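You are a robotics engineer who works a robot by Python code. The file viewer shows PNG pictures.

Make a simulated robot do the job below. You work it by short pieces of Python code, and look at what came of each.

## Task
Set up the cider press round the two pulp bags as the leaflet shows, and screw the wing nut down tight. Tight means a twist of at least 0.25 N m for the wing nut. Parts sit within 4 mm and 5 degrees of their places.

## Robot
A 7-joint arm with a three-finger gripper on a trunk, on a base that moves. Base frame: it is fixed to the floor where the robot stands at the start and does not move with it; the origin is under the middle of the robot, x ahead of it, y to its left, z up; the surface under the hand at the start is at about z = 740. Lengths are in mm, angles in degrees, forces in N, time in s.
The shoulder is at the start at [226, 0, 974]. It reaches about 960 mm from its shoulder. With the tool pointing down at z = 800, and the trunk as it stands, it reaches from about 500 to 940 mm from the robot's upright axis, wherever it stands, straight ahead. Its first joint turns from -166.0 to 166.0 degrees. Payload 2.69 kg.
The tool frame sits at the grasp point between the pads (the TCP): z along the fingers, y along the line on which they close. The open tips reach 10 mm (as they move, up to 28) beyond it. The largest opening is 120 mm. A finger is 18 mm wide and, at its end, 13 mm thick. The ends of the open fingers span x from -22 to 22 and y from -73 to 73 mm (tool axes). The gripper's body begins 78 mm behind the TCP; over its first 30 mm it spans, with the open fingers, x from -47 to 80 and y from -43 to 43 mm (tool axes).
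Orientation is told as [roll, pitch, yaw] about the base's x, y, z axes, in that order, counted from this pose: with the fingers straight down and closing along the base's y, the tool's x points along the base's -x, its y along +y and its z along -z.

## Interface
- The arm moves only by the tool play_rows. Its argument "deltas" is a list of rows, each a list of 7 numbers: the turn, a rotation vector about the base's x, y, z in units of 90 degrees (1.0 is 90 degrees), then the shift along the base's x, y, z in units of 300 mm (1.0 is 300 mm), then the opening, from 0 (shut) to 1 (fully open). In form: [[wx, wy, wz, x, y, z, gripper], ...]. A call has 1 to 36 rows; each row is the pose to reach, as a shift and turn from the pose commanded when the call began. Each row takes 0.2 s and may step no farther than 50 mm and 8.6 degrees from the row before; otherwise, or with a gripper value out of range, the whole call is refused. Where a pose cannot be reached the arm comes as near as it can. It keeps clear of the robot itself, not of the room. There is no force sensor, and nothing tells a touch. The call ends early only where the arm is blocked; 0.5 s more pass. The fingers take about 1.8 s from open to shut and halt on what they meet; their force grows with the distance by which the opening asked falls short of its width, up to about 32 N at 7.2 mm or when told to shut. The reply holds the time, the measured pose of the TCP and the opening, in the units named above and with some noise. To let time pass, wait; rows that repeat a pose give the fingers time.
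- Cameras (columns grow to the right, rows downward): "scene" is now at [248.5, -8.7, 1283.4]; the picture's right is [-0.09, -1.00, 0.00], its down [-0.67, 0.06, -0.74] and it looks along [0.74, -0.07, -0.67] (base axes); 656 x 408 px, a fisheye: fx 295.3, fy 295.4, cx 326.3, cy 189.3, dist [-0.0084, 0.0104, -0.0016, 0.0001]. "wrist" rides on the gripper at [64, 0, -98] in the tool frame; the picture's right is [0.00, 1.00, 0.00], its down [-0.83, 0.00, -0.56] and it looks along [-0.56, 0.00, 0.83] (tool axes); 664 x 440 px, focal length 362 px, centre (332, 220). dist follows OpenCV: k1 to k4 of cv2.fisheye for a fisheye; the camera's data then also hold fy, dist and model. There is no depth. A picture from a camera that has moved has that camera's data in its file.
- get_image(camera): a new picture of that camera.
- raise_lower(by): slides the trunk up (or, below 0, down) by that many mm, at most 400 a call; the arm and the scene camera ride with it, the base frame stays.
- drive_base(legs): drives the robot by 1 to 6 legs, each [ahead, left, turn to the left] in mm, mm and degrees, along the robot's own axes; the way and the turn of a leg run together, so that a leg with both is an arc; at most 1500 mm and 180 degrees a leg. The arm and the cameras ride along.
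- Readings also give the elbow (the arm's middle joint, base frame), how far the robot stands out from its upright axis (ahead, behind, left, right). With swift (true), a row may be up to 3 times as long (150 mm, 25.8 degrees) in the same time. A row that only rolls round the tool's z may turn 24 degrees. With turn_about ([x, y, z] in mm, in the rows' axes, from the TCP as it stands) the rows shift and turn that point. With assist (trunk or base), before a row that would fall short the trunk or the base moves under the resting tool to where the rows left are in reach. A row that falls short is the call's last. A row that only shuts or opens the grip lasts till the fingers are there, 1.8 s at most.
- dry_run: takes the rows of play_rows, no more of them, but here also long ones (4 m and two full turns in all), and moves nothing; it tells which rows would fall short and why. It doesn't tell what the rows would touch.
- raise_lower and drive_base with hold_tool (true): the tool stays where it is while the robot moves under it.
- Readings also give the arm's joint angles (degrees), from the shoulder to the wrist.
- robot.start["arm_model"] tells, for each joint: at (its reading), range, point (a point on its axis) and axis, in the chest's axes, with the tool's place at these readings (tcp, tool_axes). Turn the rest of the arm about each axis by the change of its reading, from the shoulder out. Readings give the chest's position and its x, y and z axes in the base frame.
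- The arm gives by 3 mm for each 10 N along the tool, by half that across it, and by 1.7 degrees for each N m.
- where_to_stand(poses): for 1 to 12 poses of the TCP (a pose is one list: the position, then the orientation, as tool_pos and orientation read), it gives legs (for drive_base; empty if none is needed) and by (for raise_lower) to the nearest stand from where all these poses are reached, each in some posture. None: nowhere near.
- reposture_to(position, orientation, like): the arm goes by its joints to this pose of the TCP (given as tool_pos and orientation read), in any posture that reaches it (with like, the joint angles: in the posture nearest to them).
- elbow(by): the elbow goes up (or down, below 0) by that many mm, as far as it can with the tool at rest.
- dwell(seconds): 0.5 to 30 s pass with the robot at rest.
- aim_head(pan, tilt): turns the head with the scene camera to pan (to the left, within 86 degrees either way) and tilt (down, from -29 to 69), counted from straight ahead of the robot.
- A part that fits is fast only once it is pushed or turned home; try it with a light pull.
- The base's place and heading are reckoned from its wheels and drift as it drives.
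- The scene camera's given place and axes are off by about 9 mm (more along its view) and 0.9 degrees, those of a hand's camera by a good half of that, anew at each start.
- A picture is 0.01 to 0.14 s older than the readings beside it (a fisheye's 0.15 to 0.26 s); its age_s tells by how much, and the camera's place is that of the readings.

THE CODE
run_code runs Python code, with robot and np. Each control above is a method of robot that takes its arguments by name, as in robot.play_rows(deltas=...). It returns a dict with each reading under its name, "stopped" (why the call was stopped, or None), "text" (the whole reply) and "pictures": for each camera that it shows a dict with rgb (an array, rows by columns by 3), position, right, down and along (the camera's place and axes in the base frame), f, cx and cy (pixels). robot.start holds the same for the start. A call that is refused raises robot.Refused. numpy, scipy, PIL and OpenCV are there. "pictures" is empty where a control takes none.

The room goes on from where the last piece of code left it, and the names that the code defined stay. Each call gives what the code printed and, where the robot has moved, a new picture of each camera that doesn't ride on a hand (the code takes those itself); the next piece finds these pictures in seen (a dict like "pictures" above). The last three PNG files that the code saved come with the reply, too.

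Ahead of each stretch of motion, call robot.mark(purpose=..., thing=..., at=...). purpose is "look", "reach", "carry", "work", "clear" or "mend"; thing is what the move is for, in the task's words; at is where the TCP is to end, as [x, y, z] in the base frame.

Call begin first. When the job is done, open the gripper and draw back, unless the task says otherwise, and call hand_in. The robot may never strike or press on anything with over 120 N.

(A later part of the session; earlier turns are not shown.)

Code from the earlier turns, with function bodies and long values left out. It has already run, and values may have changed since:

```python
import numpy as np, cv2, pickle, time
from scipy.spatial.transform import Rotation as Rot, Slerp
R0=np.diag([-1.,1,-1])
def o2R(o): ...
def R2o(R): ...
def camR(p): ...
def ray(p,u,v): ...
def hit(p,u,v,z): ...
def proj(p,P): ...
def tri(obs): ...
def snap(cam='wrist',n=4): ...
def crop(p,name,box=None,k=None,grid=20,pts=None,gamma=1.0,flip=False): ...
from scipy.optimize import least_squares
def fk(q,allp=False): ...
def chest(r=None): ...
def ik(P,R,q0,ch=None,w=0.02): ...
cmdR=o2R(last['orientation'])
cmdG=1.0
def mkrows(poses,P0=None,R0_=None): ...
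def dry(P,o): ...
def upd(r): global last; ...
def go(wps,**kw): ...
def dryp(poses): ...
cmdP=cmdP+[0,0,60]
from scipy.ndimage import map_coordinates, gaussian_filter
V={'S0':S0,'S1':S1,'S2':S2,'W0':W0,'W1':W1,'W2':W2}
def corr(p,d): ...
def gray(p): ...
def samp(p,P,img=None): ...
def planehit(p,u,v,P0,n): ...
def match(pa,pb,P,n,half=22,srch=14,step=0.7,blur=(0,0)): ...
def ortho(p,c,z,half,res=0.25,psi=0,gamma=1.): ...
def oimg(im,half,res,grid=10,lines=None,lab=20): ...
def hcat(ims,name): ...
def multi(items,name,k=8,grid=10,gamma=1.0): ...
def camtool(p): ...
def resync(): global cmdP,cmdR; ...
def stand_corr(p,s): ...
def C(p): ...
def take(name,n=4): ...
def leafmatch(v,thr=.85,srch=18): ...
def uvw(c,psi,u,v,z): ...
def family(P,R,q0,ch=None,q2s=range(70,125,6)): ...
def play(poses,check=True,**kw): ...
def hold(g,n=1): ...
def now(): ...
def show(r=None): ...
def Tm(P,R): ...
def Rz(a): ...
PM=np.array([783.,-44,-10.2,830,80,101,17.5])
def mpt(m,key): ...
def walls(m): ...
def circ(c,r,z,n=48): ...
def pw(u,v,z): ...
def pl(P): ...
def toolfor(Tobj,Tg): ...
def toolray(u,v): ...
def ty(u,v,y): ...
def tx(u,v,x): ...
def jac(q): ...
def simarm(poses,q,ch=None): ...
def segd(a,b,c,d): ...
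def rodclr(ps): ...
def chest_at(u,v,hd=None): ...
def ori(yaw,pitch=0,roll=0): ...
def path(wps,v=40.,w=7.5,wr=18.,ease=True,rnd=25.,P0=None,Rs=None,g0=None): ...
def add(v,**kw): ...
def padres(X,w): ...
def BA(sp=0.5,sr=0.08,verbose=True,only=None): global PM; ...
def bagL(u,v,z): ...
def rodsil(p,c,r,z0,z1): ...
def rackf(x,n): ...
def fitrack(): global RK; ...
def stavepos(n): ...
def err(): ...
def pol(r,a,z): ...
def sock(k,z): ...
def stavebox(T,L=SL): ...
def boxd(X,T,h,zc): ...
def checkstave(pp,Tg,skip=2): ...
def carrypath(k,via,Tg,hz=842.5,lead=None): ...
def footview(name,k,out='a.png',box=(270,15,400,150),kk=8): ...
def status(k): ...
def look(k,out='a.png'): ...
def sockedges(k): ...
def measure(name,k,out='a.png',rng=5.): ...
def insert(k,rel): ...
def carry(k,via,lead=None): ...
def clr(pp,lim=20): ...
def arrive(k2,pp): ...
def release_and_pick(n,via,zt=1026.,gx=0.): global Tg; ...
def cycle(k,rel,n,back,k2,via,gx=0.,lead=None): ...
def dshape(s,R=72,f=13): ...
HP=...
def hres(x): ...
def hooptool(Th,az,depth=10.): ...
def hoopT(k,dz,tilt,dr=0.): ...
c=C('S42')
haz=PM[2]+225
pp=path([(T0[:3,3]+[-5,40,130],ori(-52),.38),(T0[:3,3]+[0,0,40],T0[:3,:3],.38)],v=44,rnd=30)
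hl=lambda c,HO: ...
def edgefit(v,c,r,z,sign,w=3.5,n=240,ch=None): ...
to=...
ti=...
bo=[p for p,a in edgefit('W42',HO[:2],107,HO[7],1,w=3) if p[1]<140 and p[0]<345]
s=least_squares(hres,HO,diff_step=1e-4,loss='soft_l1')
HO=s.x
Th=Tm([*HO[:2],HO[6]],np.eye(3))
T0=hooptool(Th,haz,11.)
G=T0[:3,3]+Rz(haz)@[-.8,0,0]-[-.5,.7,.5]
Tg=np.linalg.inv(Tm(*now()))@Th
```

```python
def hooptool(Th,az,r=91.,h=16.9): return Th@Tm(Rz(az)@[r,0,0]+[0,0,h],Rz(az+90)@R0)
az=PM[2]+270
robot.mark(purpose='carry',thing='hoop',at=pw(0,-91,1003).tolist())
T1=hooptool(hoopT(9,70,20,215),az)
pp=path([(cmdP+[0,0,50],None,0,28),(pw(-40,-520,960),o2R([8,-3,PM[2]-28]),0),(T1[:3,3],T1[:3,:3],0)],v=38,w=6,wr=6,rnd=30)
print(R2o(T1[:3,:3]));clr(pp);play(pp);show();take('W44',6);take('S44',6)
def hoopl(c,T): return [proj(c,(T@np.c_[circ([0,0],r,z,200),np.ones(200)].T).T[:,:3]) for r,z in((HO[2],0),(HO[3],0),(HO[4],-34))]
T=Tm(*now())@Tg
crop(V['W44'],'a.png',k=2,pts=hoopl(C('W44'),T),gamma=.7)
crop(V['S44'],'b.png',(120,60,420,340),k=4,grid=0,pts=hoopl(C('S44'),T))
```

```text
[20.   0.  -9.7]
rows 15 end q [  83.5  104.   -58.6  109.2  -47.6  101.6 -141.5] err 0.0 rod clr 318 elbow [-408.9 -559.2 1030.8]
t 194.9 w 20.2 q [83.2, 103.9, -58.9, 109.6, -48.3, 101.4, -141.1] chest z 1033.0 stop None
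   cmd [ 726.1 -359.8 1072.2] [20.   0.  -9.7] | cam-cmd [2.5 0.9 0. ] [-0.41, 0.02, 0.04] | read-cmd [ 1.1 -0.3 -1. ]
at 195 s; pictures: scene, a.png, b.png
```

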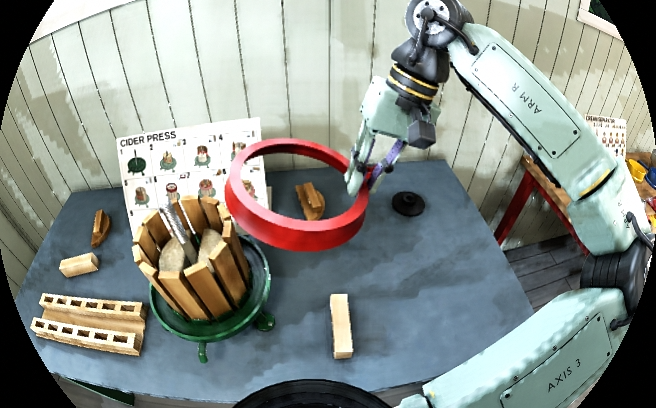

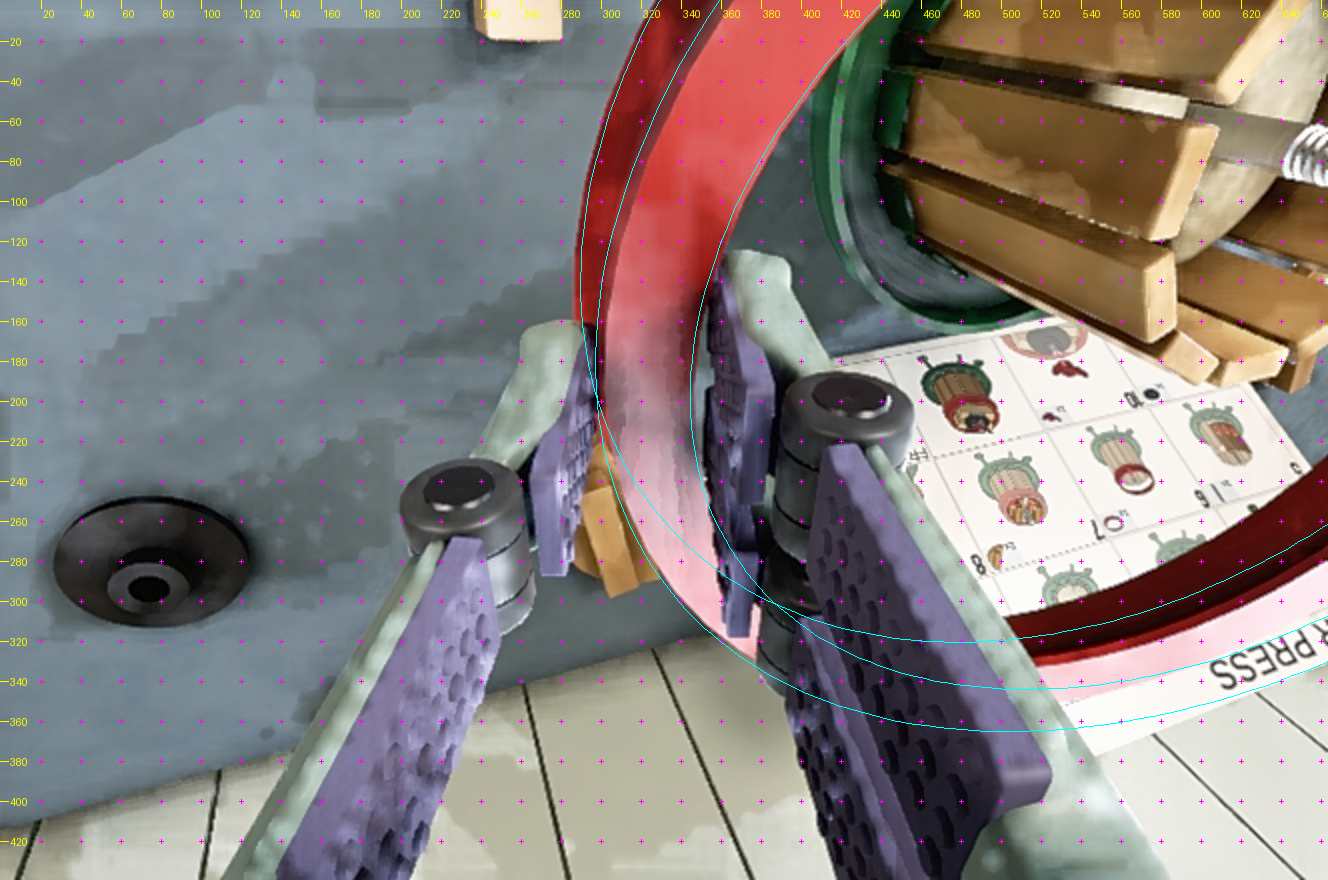

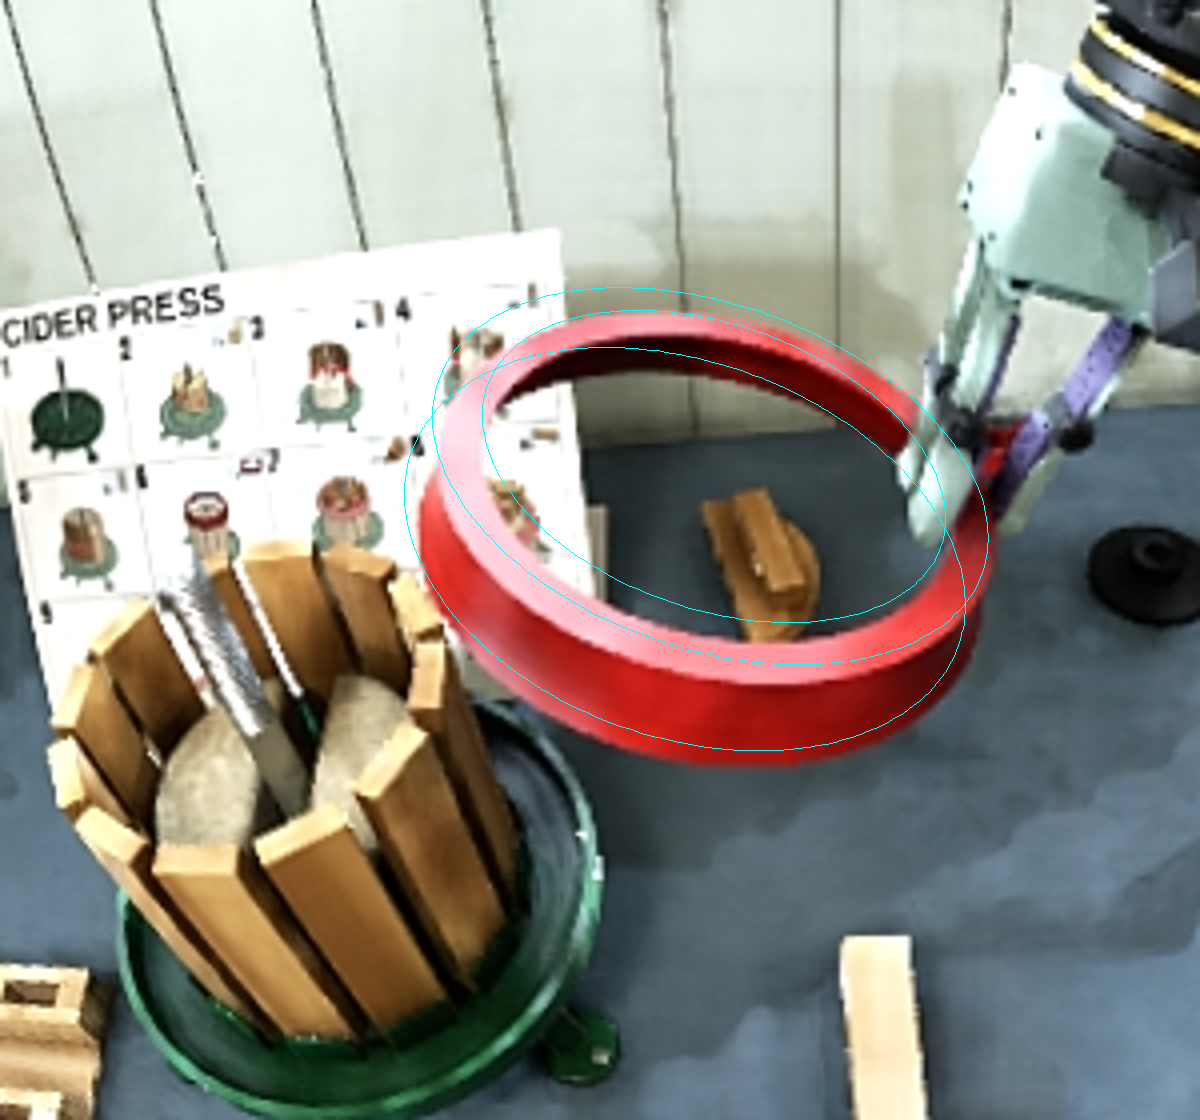

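```python
def hooppts(T,r,z,n=180): return (T@np.c_[circ([0,0],r,z,n),np.ones(n)].T).T[:,:3]
def fitpose(T0,obs,prior=(20,20,20,15,15)):
    """obs: (view,(r,z),points)"""
    def mk(x): return Tm(T0[:3,3]+x[:3],Rot.from_rotvec(np.radians([x[3],x[4],0])).as_matrix()@T0[:3,:3])
    def res(x):
        T=mk(x);r=[]
        for v,(rad,z),pts in obs:
            uv=proj(C(v),hooppts(T,rad,z,720))
            for q in pts:
                d=np.linalg.norm(uv-q,axis=1);i=min(np.nanargmin(d),718);t=uv[i+1]-uv[i];t/=np.linalg.norm(t);r.append(((q[0]-uv[i,0])*t[1]-(q[1]-uv[i,1])*t[0])/.6)
        return np.r_[r,x/np.array(prior)]
    s=least_squares(res,np.zeros(5)+1e-3,diff_step=None,loss='soft_l1');print('fit',s.x,'rms %.2f'%(np.sqrt((s.fun[:-5]**2).mean())*.6));return mk(s.x)
def autoedges(T,v,r,z,mode,w,keep,n=120,ch='red'):
    cc=C(v);im=cc['rgb'].astype(np.float32);f=gaussian_filter(im[...,0]-(0 if ch=='r' else im[...,1]),.7);uv=proj(cc,hooppts(T,r,z,n));uo=proj(cc,hooppts(T,r+1,z,n));out=[]
    for i in range(n-1):
        t=uv[i+1]-uv[i];nn=np.array([t[1],-t[0]])/np.linalg.norm(t);nn*=np.sign(nn@(uo[i]-uv[i]));s=np.arange(-w,w,.2);q=uv[i]+s[:,None]*nn
        if q.min()<2 or q[:,0].max()>im.shape[1]-3 or q[:,1].max()>im.shape[0]-3 or not keep(*uv[i]): continue
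        g=-mode*np.gradient(map_coordinates(f,[q[:,1],q[:,0]],order=1));j=g.argmax()
        if 2<j<len(s)-3 and g[j]>1.6: out.append(q[j])
    return out
crop(V['W44'],'a.png',(500,210,664,370),k=6,grid=10,gamma=.8);crop(V['W44'],'b.png',(275,0,450,170),k=6,grid=10,gamma=.8);crop(V['S44'],'c.png',(215,130,380,260),k=7,grid=10)
```

```text
at 195 s; pictures: a.png, b.png, c.png
```

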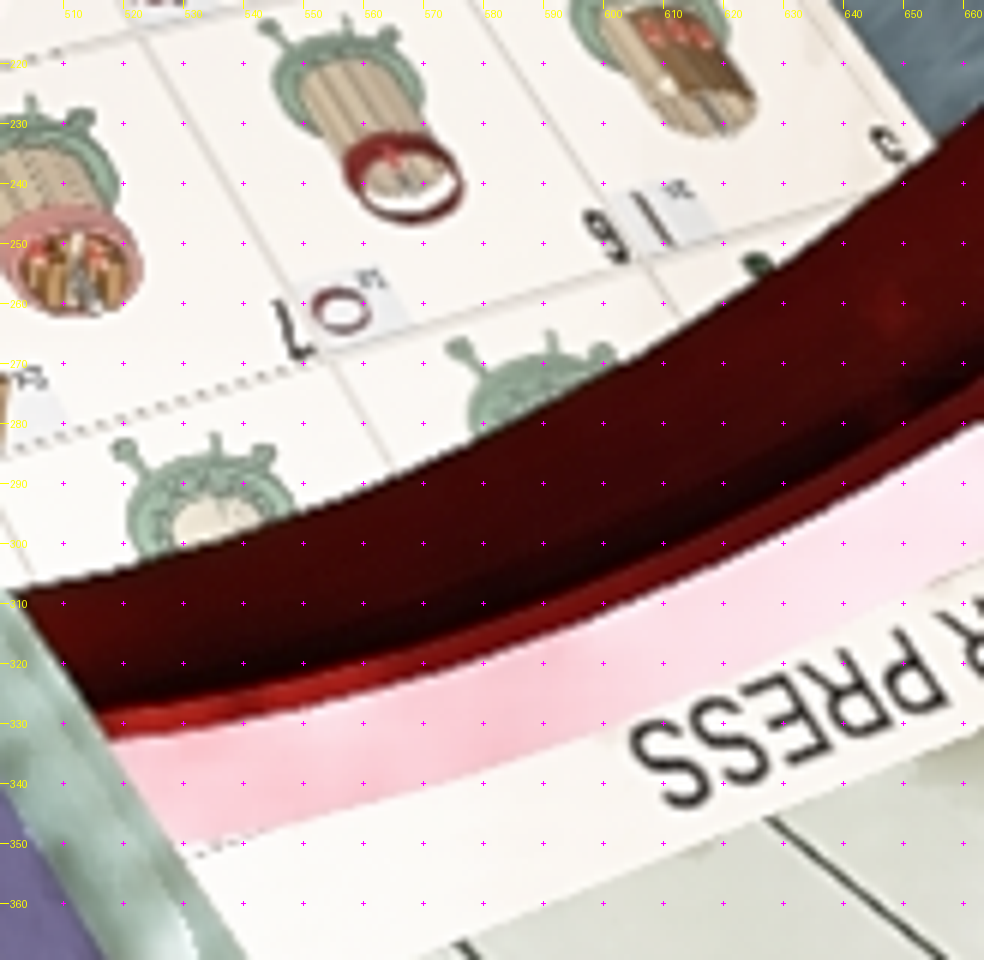

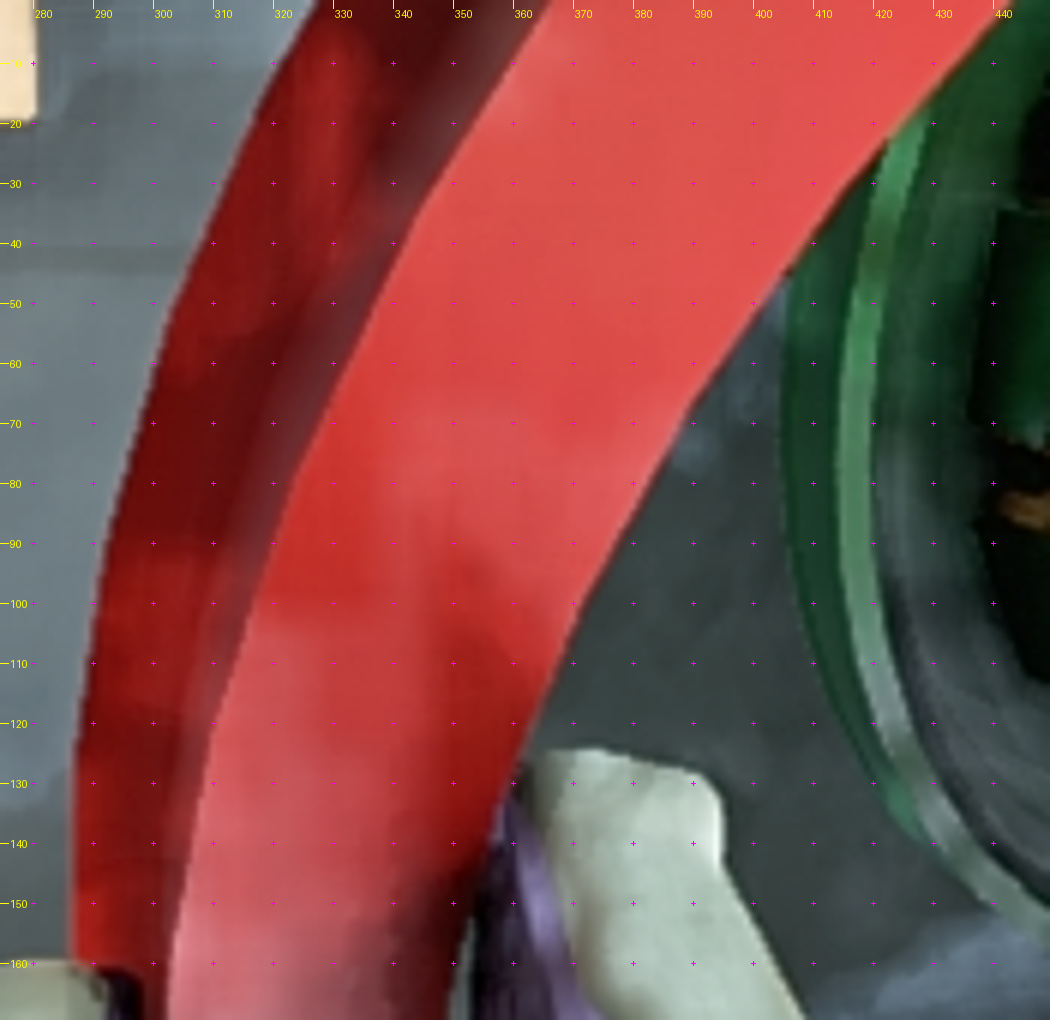

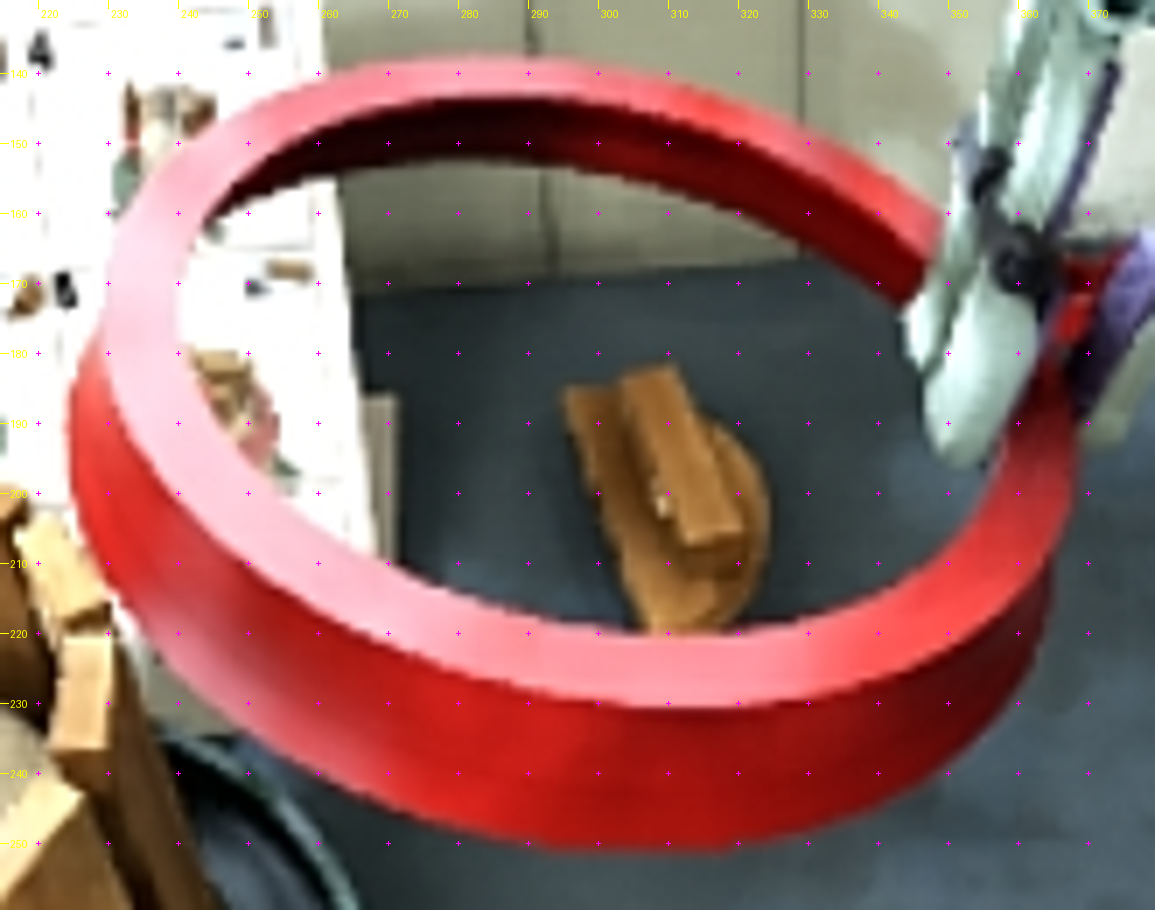

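```python
TI,TO,BO=(84.1,0),(100.8,0),(106.3,-34)
obs=[('W44',TI,[(520,333),(550,328),(580,318.8),(610,306),(640,291.5),(660,280.5),(430,12.5),(410,38),(390,66),(372,100),(362,123)]),
('W44',TO,[(535,351.5),(658,305),(360,10.5),(345,33.5),(330,65),(320,90),(310,121),(303,160)]),
('W44',BO,[(320,12),(310,35),(300,61),(290,103),(286.3,145)]),
('S44',TO,[(285,137.3),(260,140.6),(240,152.5),(229.2,175),(240,201.5),(260,217.4),(280,225.8),(311,230.6),(340,227),(360,212.8),(330,148.3),(310,140.7)]),
('S44',TI,[(285,143.2),(260,148.3),(239.5,173),(260,205),(280,214.5),(310,220),(340,214.8),(330,155.5),(310,146.6)]),
('S44',BO,[(224.2,190),(240,222.5),(260,239.5),(280,248),(305,251.3),(330,248.8),(350,239.5)])]
T=fitpose(Tm(*now())@Tg,obs);Tg=np.linalg.inv(Tm(*now()))@T
n=Tg[:3,2];print('centre in tool',Tg[:3,3],'normal in tool',np.round(n,3).tolist(),'sag',np.degrees(np.arctan2(n[1],-n[2])),np.degrees(np.arctan2(n[0],-n[2])))
crop(V['S44'],'b.png',(200,110,400,280),k=6,grid=0,pts=hoopl(C('S44'),T))
crop(V['W44'],'a.png',k=2,pts=hoopl(C('W44'),T)+[proj(C('W44'),[(sock(k,0)@[x,y,982,1])[:3] for x,y in[(-19,-7),(19,-7),(19,7),(-19,7),(-19,-7)]]) for k in(8,9,10,11,0,1)],gamma=.7)
```

```text
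fit [ 1.2  3.5 -7.4 -5.  -0.2] rms 1.56
centre in tool [-0.4 92.  25.1] normal in tool [0.017, 0.086, -0.996] sag 4.955363332720247 0.9637510698321698
at 195 s; pictures: b.png, a.png
```

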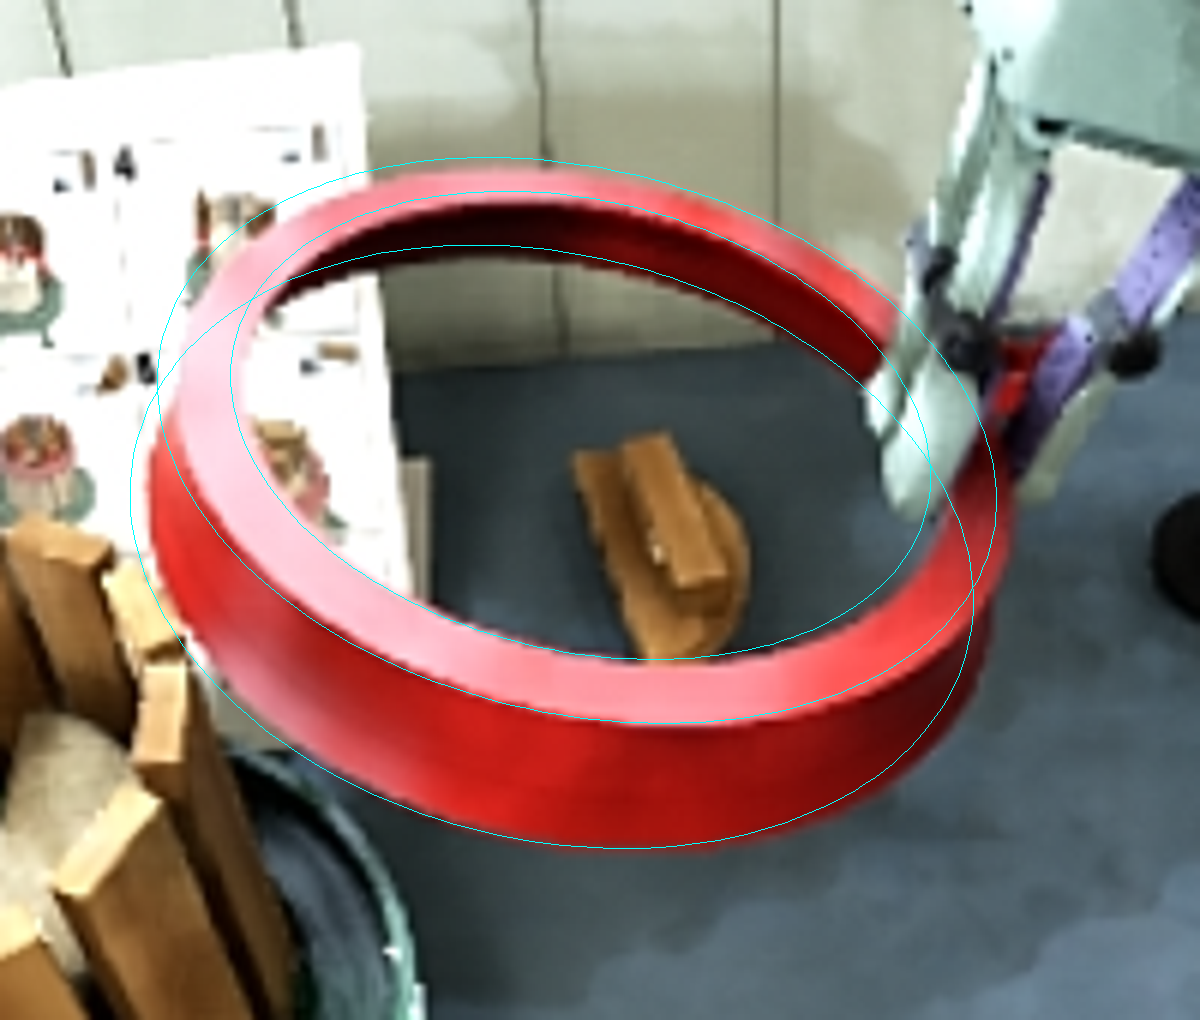

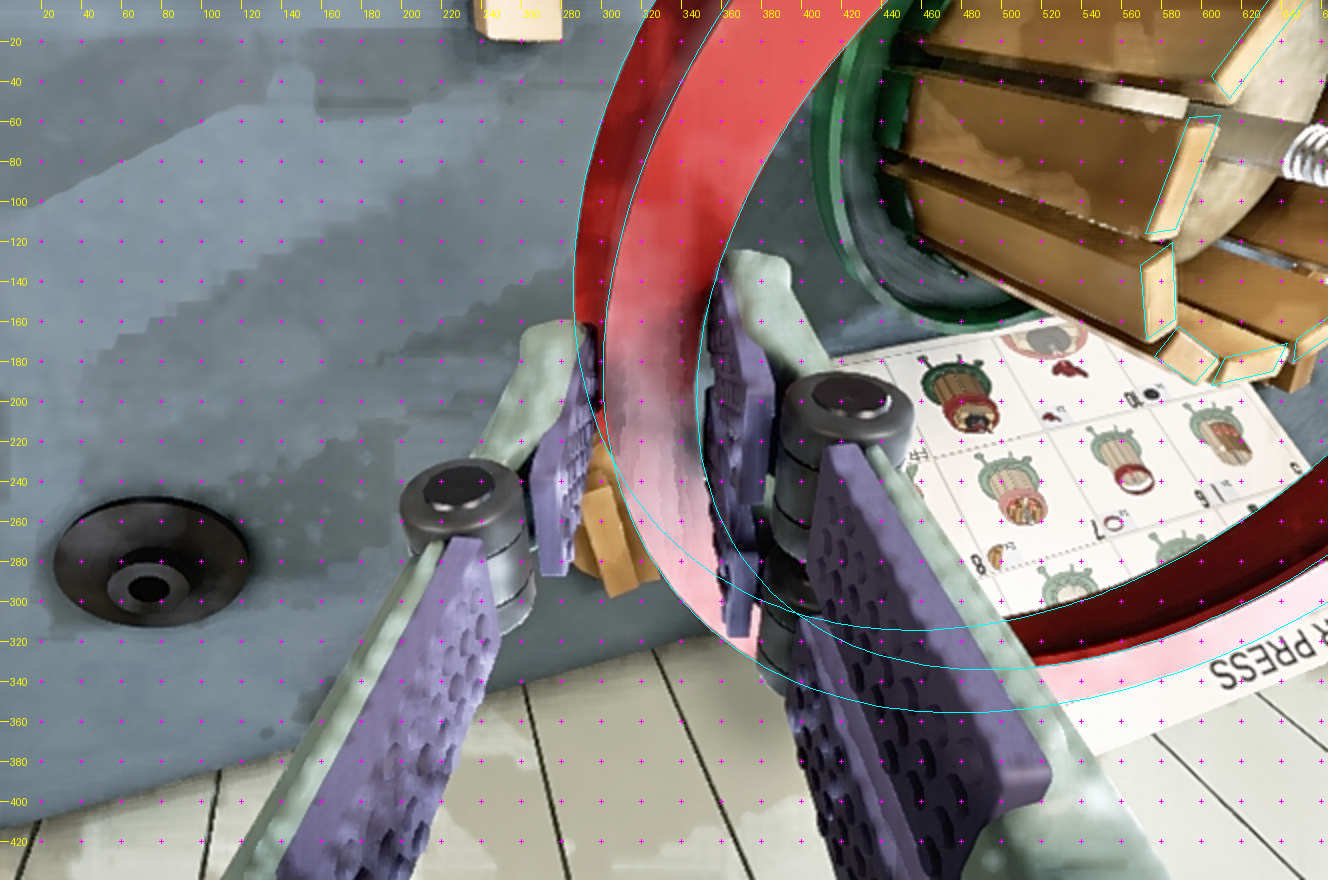

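```python
T=fitpose(T,obs[:3]);Tg=np.linalg.inv(Tm(*now()))@T
n=Tg[:3,2];print('centre in tool',Tg[:3,3],'sag',np.degrees(np.arctan2(n[1],-n[2])),np.degrees(np.arctan2(n[0],-n[2])))
def hoopgoal(dz,tilt,dr=0.):
    # tool pose that puts the hoop there, with the hand at the right-hand stave
    Tt=hooptool(hoopT(9,dz,tilt,dr),az);Hn=np.linalg.inv(hooptool(np.eye(4),az))
    n=Tg[:3,2];Rc=Rot.align_vectors([[0,0,-1]],[n])[0].as_matrix();R=Tt[:3,:3]@Rc
    return (Tt@Hn)[:3,3]-R@Tg[:3,3],R
W=[hoopgoal(72,19,130),hoopgoal(72,19,25),hoopgoal(55,8,2),hoopgoal(37,0,0)]
pp=path([(p,R,0) for p,R in W],v=36,w=5,wr=5,rnd=15)
clr(pp)
for P,R,g in pp:
    X=np.r_[hooppts(Tm(P,R)@Tg,106,-34,90),hooppts(Tm(P,R)@Tg,84,-4,90),hooppts(Tm(P,R)@Tg,100,-20,90)];r=np.hypot(*(X[:,:2]-PM[:2]).T)
    print(pl(P),'screw %.0f'%np.hypot(np.maximum(0,r-10),np.maximum(0,X[:,2]-1062)).min(),'low %.0f'%X[:,2].min(),end=' | ')
```

```text
fit [-0.2  0.2  0.1 -0.4 -0.3] rms 0.77
centre in tool [-0.2 92.1 25.2] sag 5.302352273462041 1.309555381337252
rows 11 end q [  56.3  123.8  -68.3  117.   -47.2   86.9 -113.9] err 0.0 rod clr 181 elbow [-164.5 -433.6 1244. ]
[   0.1 -294.9 1072.4] screw 80 low 1020 | [   0.2 -260.9 1072.7] screw 50 low 1021 | [   0.3 -226.9 1072.9] screw 31 low 1021 | [   0.3 -193.  1073. ] screw 28 low 1021 | [   0.3 -159.  1073. ] screw 46 low 1021 | [   0.3 -127.7 1072.2] screw 61 low 1021 | [   0.3 -113.4 1066.3] screw 61 low 1014 | [   0.3 -102.4 1059.5] screw 67 low 1008 | [   0.3  -96.7 1050.4] screw 72 low 999 | [   0.3  -94.8 1042.6] screw 74 low 992 | [   0.3  -94.1 1039.5] screw 74 low 989 |
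at 195 s; pictures: none, as the robot has not moved
```

```python
play(pp);show();take('W45',6);take('S45',6)
T=Tm(*now())@Tg;print(pl(T[:3,3]),T[:3,2]*57.3)
st=lambda c,ks:[proj(c,[(sock(k,0)@[x,y,982,1])[:3] for x,y in[(-19,-7),(19,-7),(19,7),(-19,7),(-19,-7)]]) for k in ks]
crop(V['W45'],'a.png',k=2,pts=hoopl(C('W45'),T)+rodsil(C('W45'),PM[:2],10,920,1060),gamma=.7)
crop(V['S45'],'b.png',(110,150,290,330),k=6,grid=0,pts=hoopl(C('S45'),T))
```

```text
t 197.5 w 20.2 q [50.3, 111.7, -63.3, 117.0, -55.2, 96.9, -105.7] chest z 1035.4 stop None
   cmd [ 762.9 -145.2 1039.5] [ 5.3  1.3 -9.6] | cam-cmd [ 1.5 -0.5  1.6] [0.11, -0.02, 0.05] | read-cmd [1.8 0.2 0.6]
[   1.5   -0.2 1024.7] [-0.  -0.1 57.3]
at 197 s; pictures: scene, a.png, b.png
```

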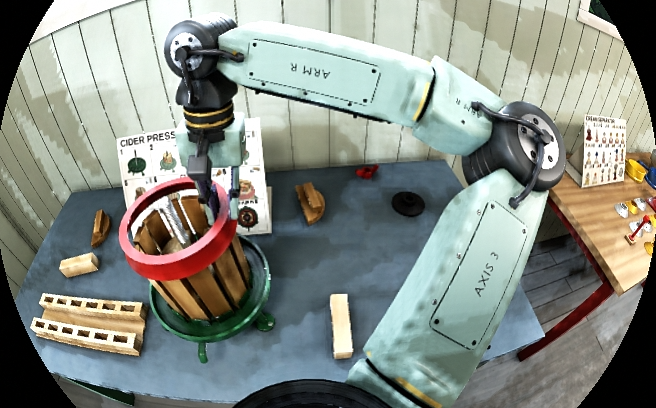

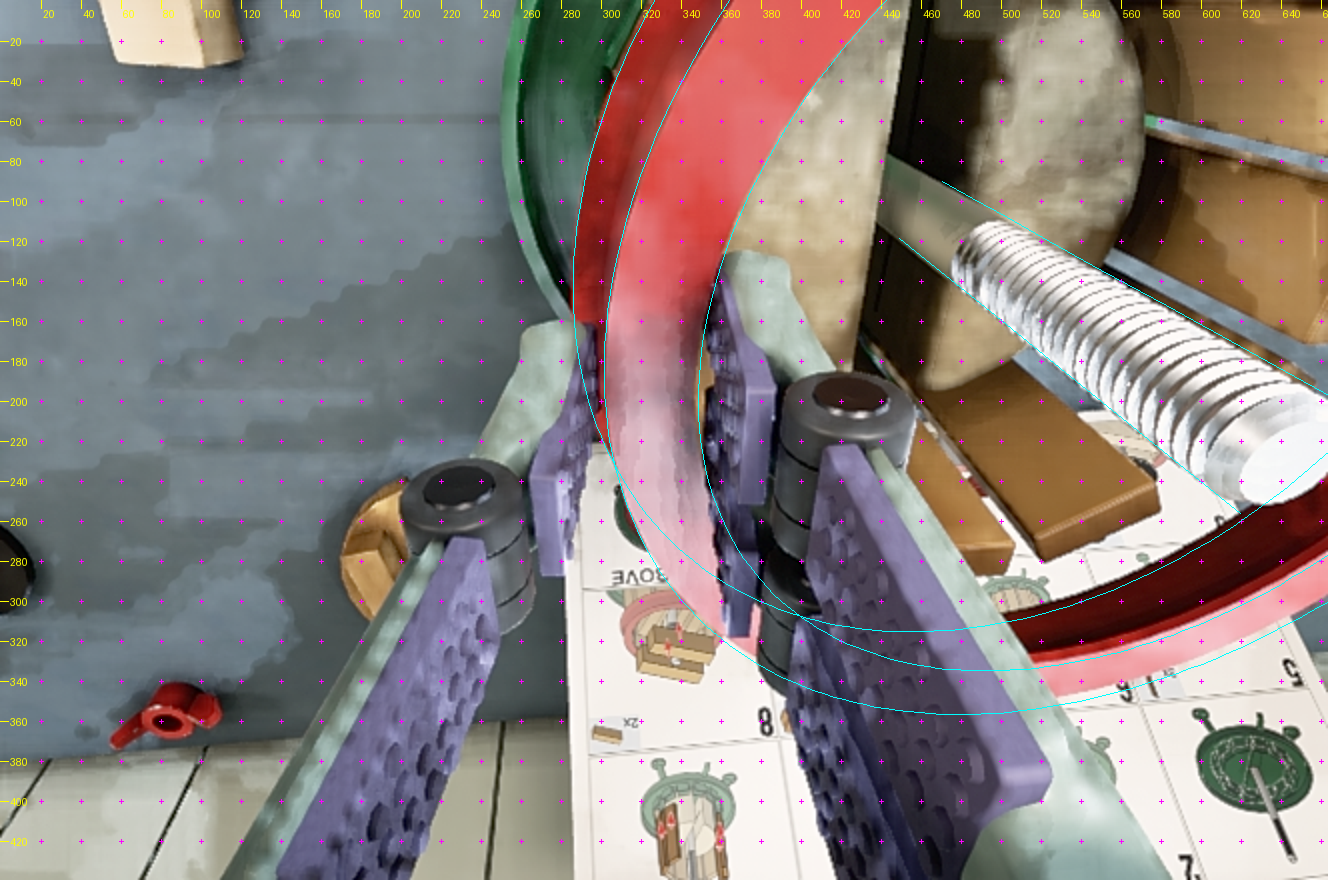

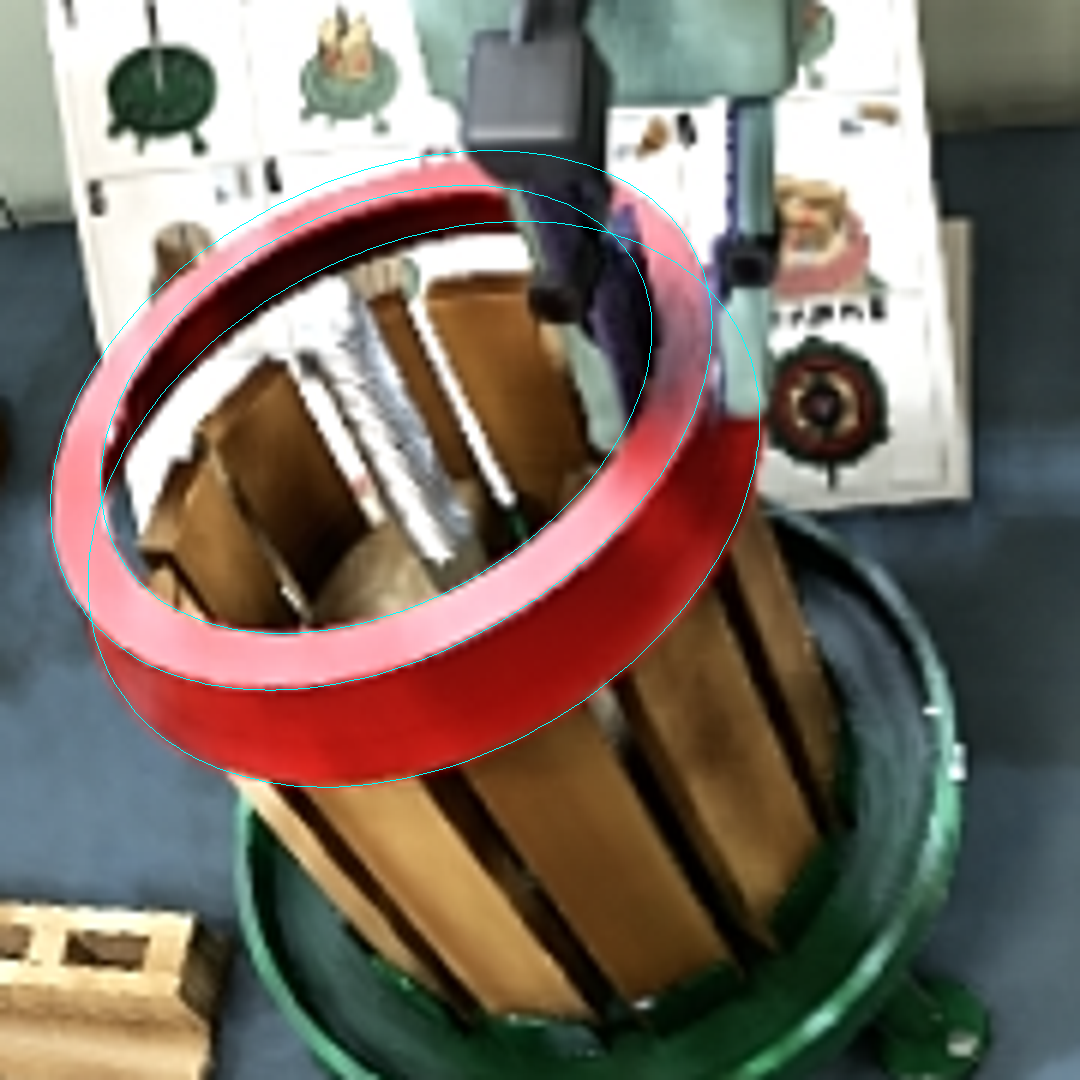

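```python
import inspect
print(cmdP, R2o(cmdR), cmdG)
print(hoopgoal(0,0,0) if False else '')
print(Tg)
```

```text
[ 762.9 -145.2 1039.5] [ 5.3  1.3 -9.6] 0.0

[[-0.6  0.8  0.  -0.2]
 [ 0.8  0.6  0.1 92.1]
 [ 0.1  0.1 -1.  25.2]
 [ 0.   0.   0.   1. ]]
at 197 s; pictures: none, as the robot has not moved
```

```python
for dz in (38,20,0):
    P,R=hoopgoal(dz,0.);print(dz,P,R2o(R))
print(az)
```

```text
38 [ 762.9 -145.2 1040.5] [ 5.3  1.3 -9.6]
20 [ 762.9 -145.2 1022.5] [ 5.3  1.3 -9.6]
0 [ 762.9 -145.2 1002.5] [ 5.3  1.3 -9.6]
260.34267210036813
at 197 s; pictures: none, as the robot has not moved
```

```python
take('W46',4);take('S46',4)
from PIL import Image
Image.fromarray(V['W46']['rgb'].astype(np.uint8)).resize((1328,880),Image.LANCZOS).save('w.png')
Image.fromarray(V['S46']['rgb'].astype(np.uint8)).resize((1312,816),Image.LANCZOS).save('s.png')
```

```text
at 197 s; pictures: w.png, s.png
```

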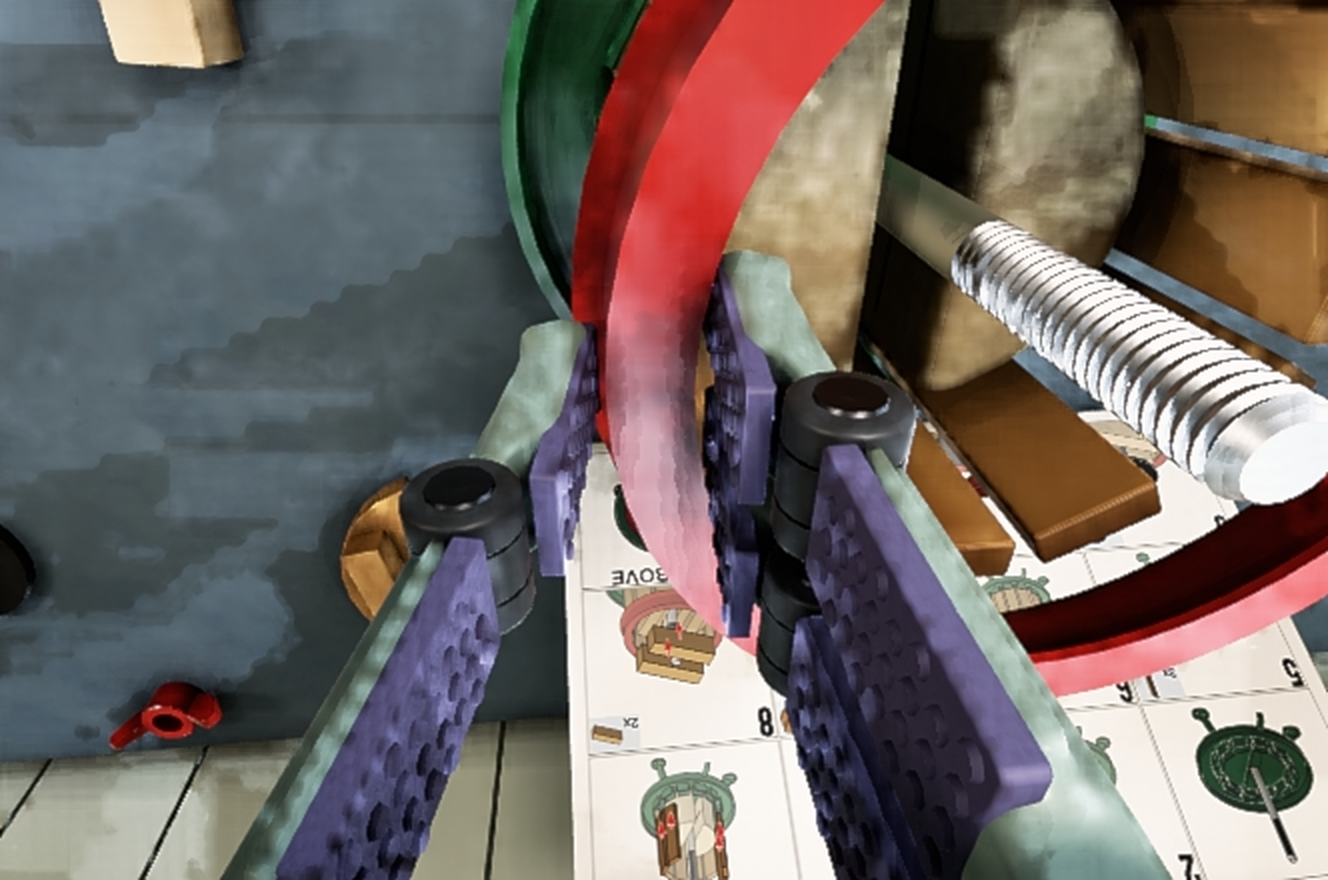

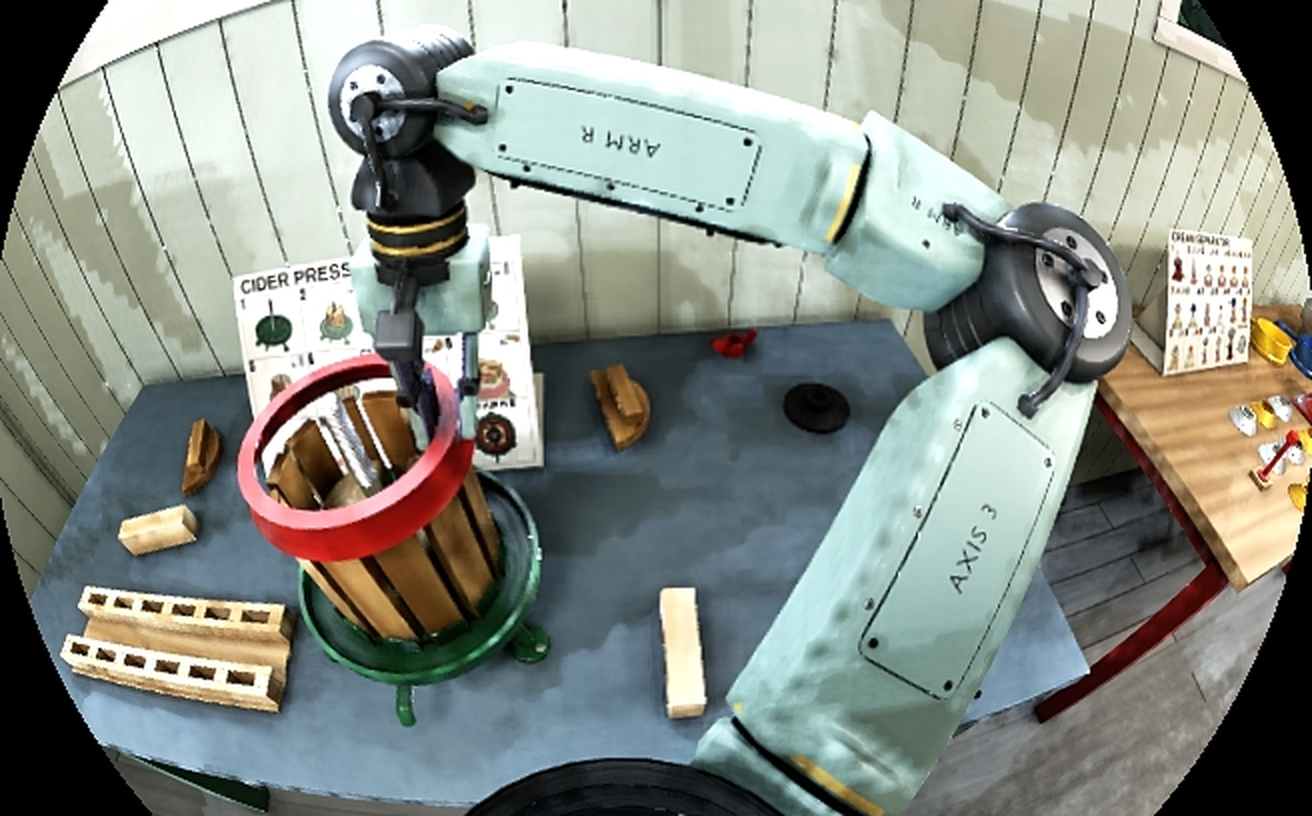

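```python
P,R=hoopgoal(7,0.)
robot.mark(purpose='carry',thing='hoop',at=list(map(float,hoopgoal(0,0.)[0])))
r=play(path([(P,R,0)],v=7));show(r)
take('W47',4);take('S47',4)
T=Tm(*now())@Tg
print(pl(T[:3,3]))
crop(V['W47'],'w.png',k=2,grid=0,pts=hoopl(C('W47'),T))
crop(V['S47'],'s.png',(100,140,290,350),k=5,grid=0,pts=hoopl(C('S47'),T))
```

```text
t 199.0 w 20.2 q [50.6, 109.5, -66.1, 120.3, -58.1, 94.3, -104.8] chest z 1035.4 stop None
   cmd [ 762.9 -145.2 1009.5] [ 5.3  1.3 -9.6] | cam-cmd [ 0.3 -0.1 -0.3] [0.21, -0.11, 0.13] | read-cmd [-0.5  1.2 -0.8]
[  0.1   0.  993. ]
at 199 s; pictures: scene, w.png, s.png
```

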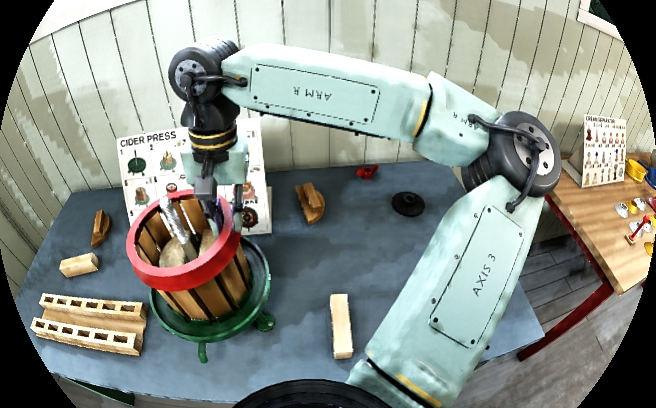

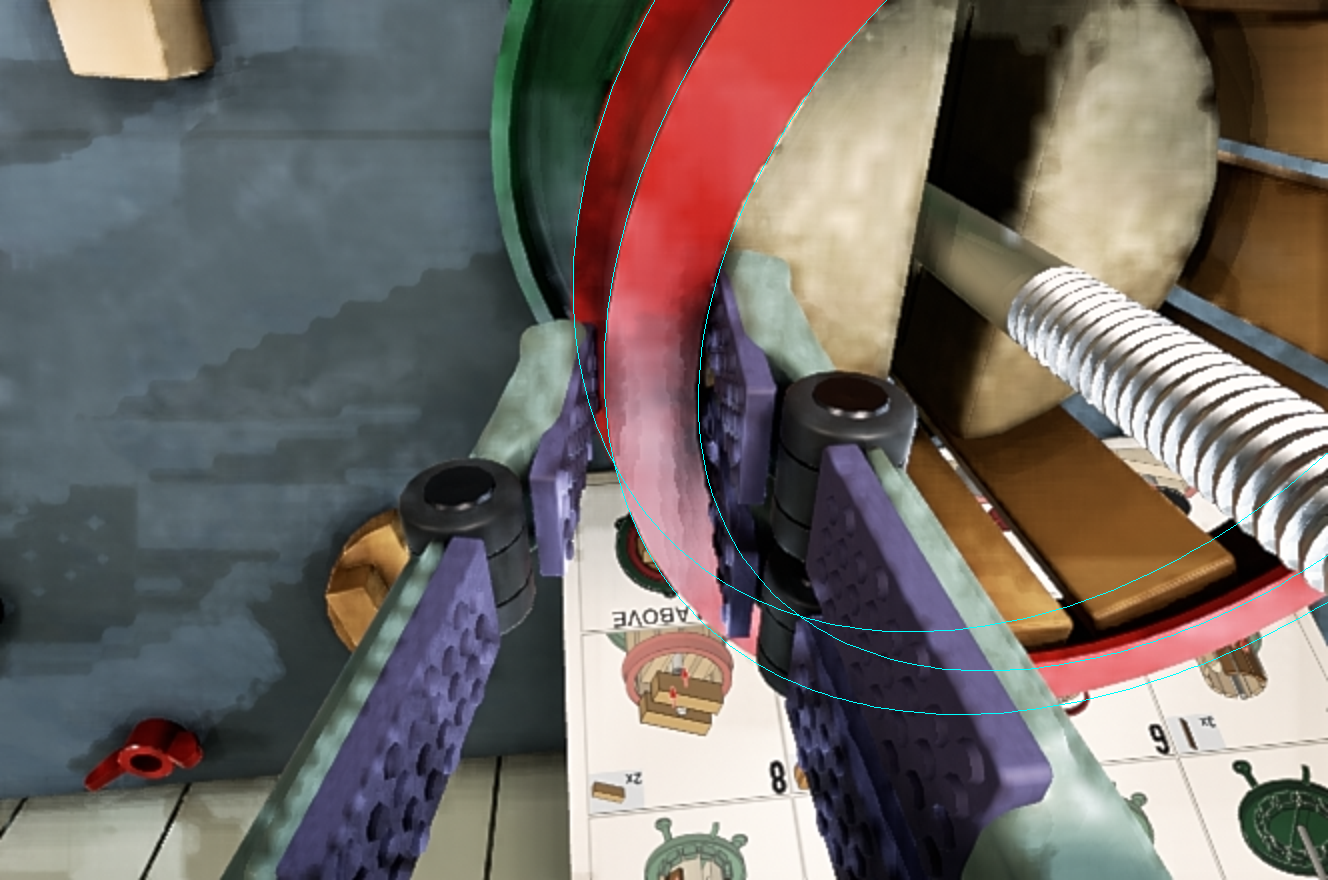

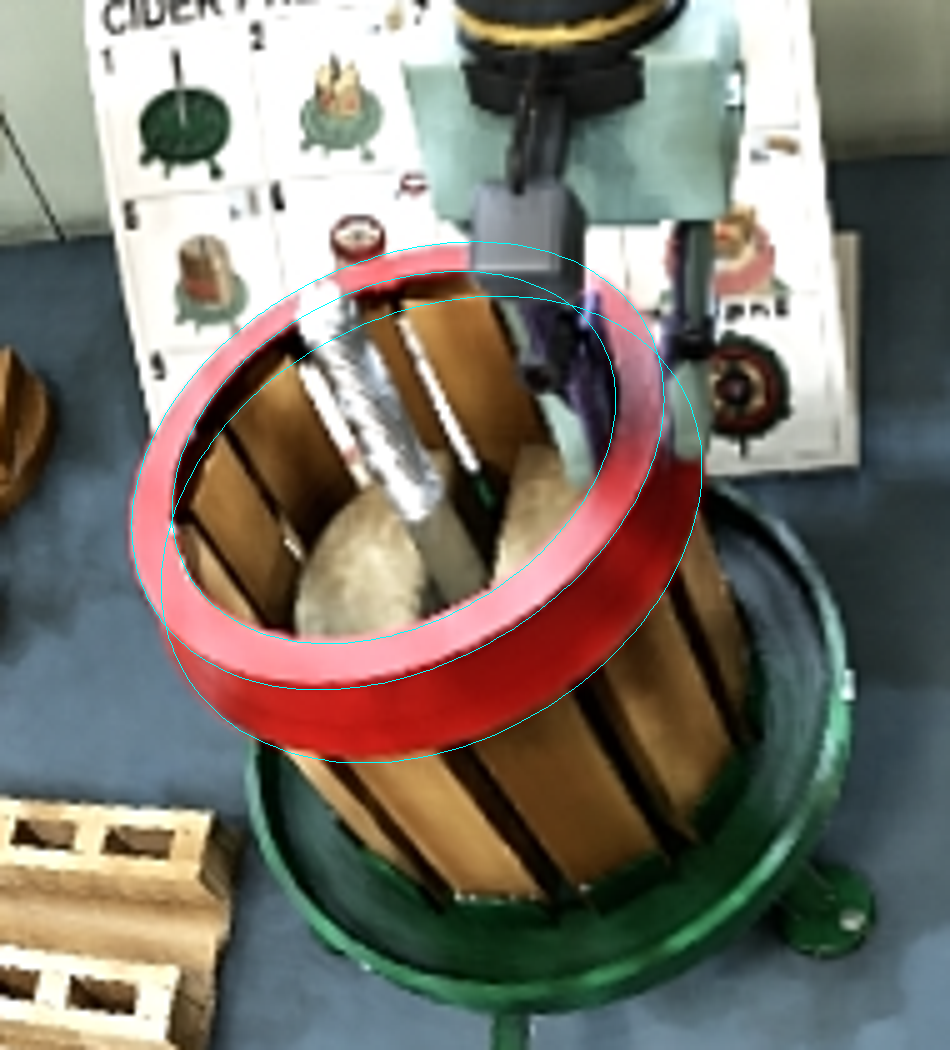

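```python
P,R=hoopgoal(-0.5,0.)
r=play(path([(P,R,0)],v=4));show(r)
take('W48',4);take('S48',4)
T=Tm(*now())@Tg
print(pl(T[:3,3]))
T0=Tm(pw(0,0,986),np.eye(3))
crop(V['W48'],'w.png',k=2,grid=0,pts=hoopl(C('W48'),T0))
crop(V['S48'],'s.png',(100,140,290,350),k=5,grid=0,pts=hoopl(C('S48'),T0))
```

```text
t 200.1 w 20.2 q [50.6, 109.0, -66.7, 120.9, -59.0, 93.6, -104.6] chest z 1035.5 stop None
   cmd [ 762.9 -145.2 1002. ] [ 5.3  1.3 -9.6] | cam-cmd [ 0.9 -0.6 -0.1] [0.36, -0.28, -0.06] | read-cmd [1.6 1.9 1.2]
[  1.1  -0.4 986.1]
at 200 s; pictures: scene, w.png, s.png
```

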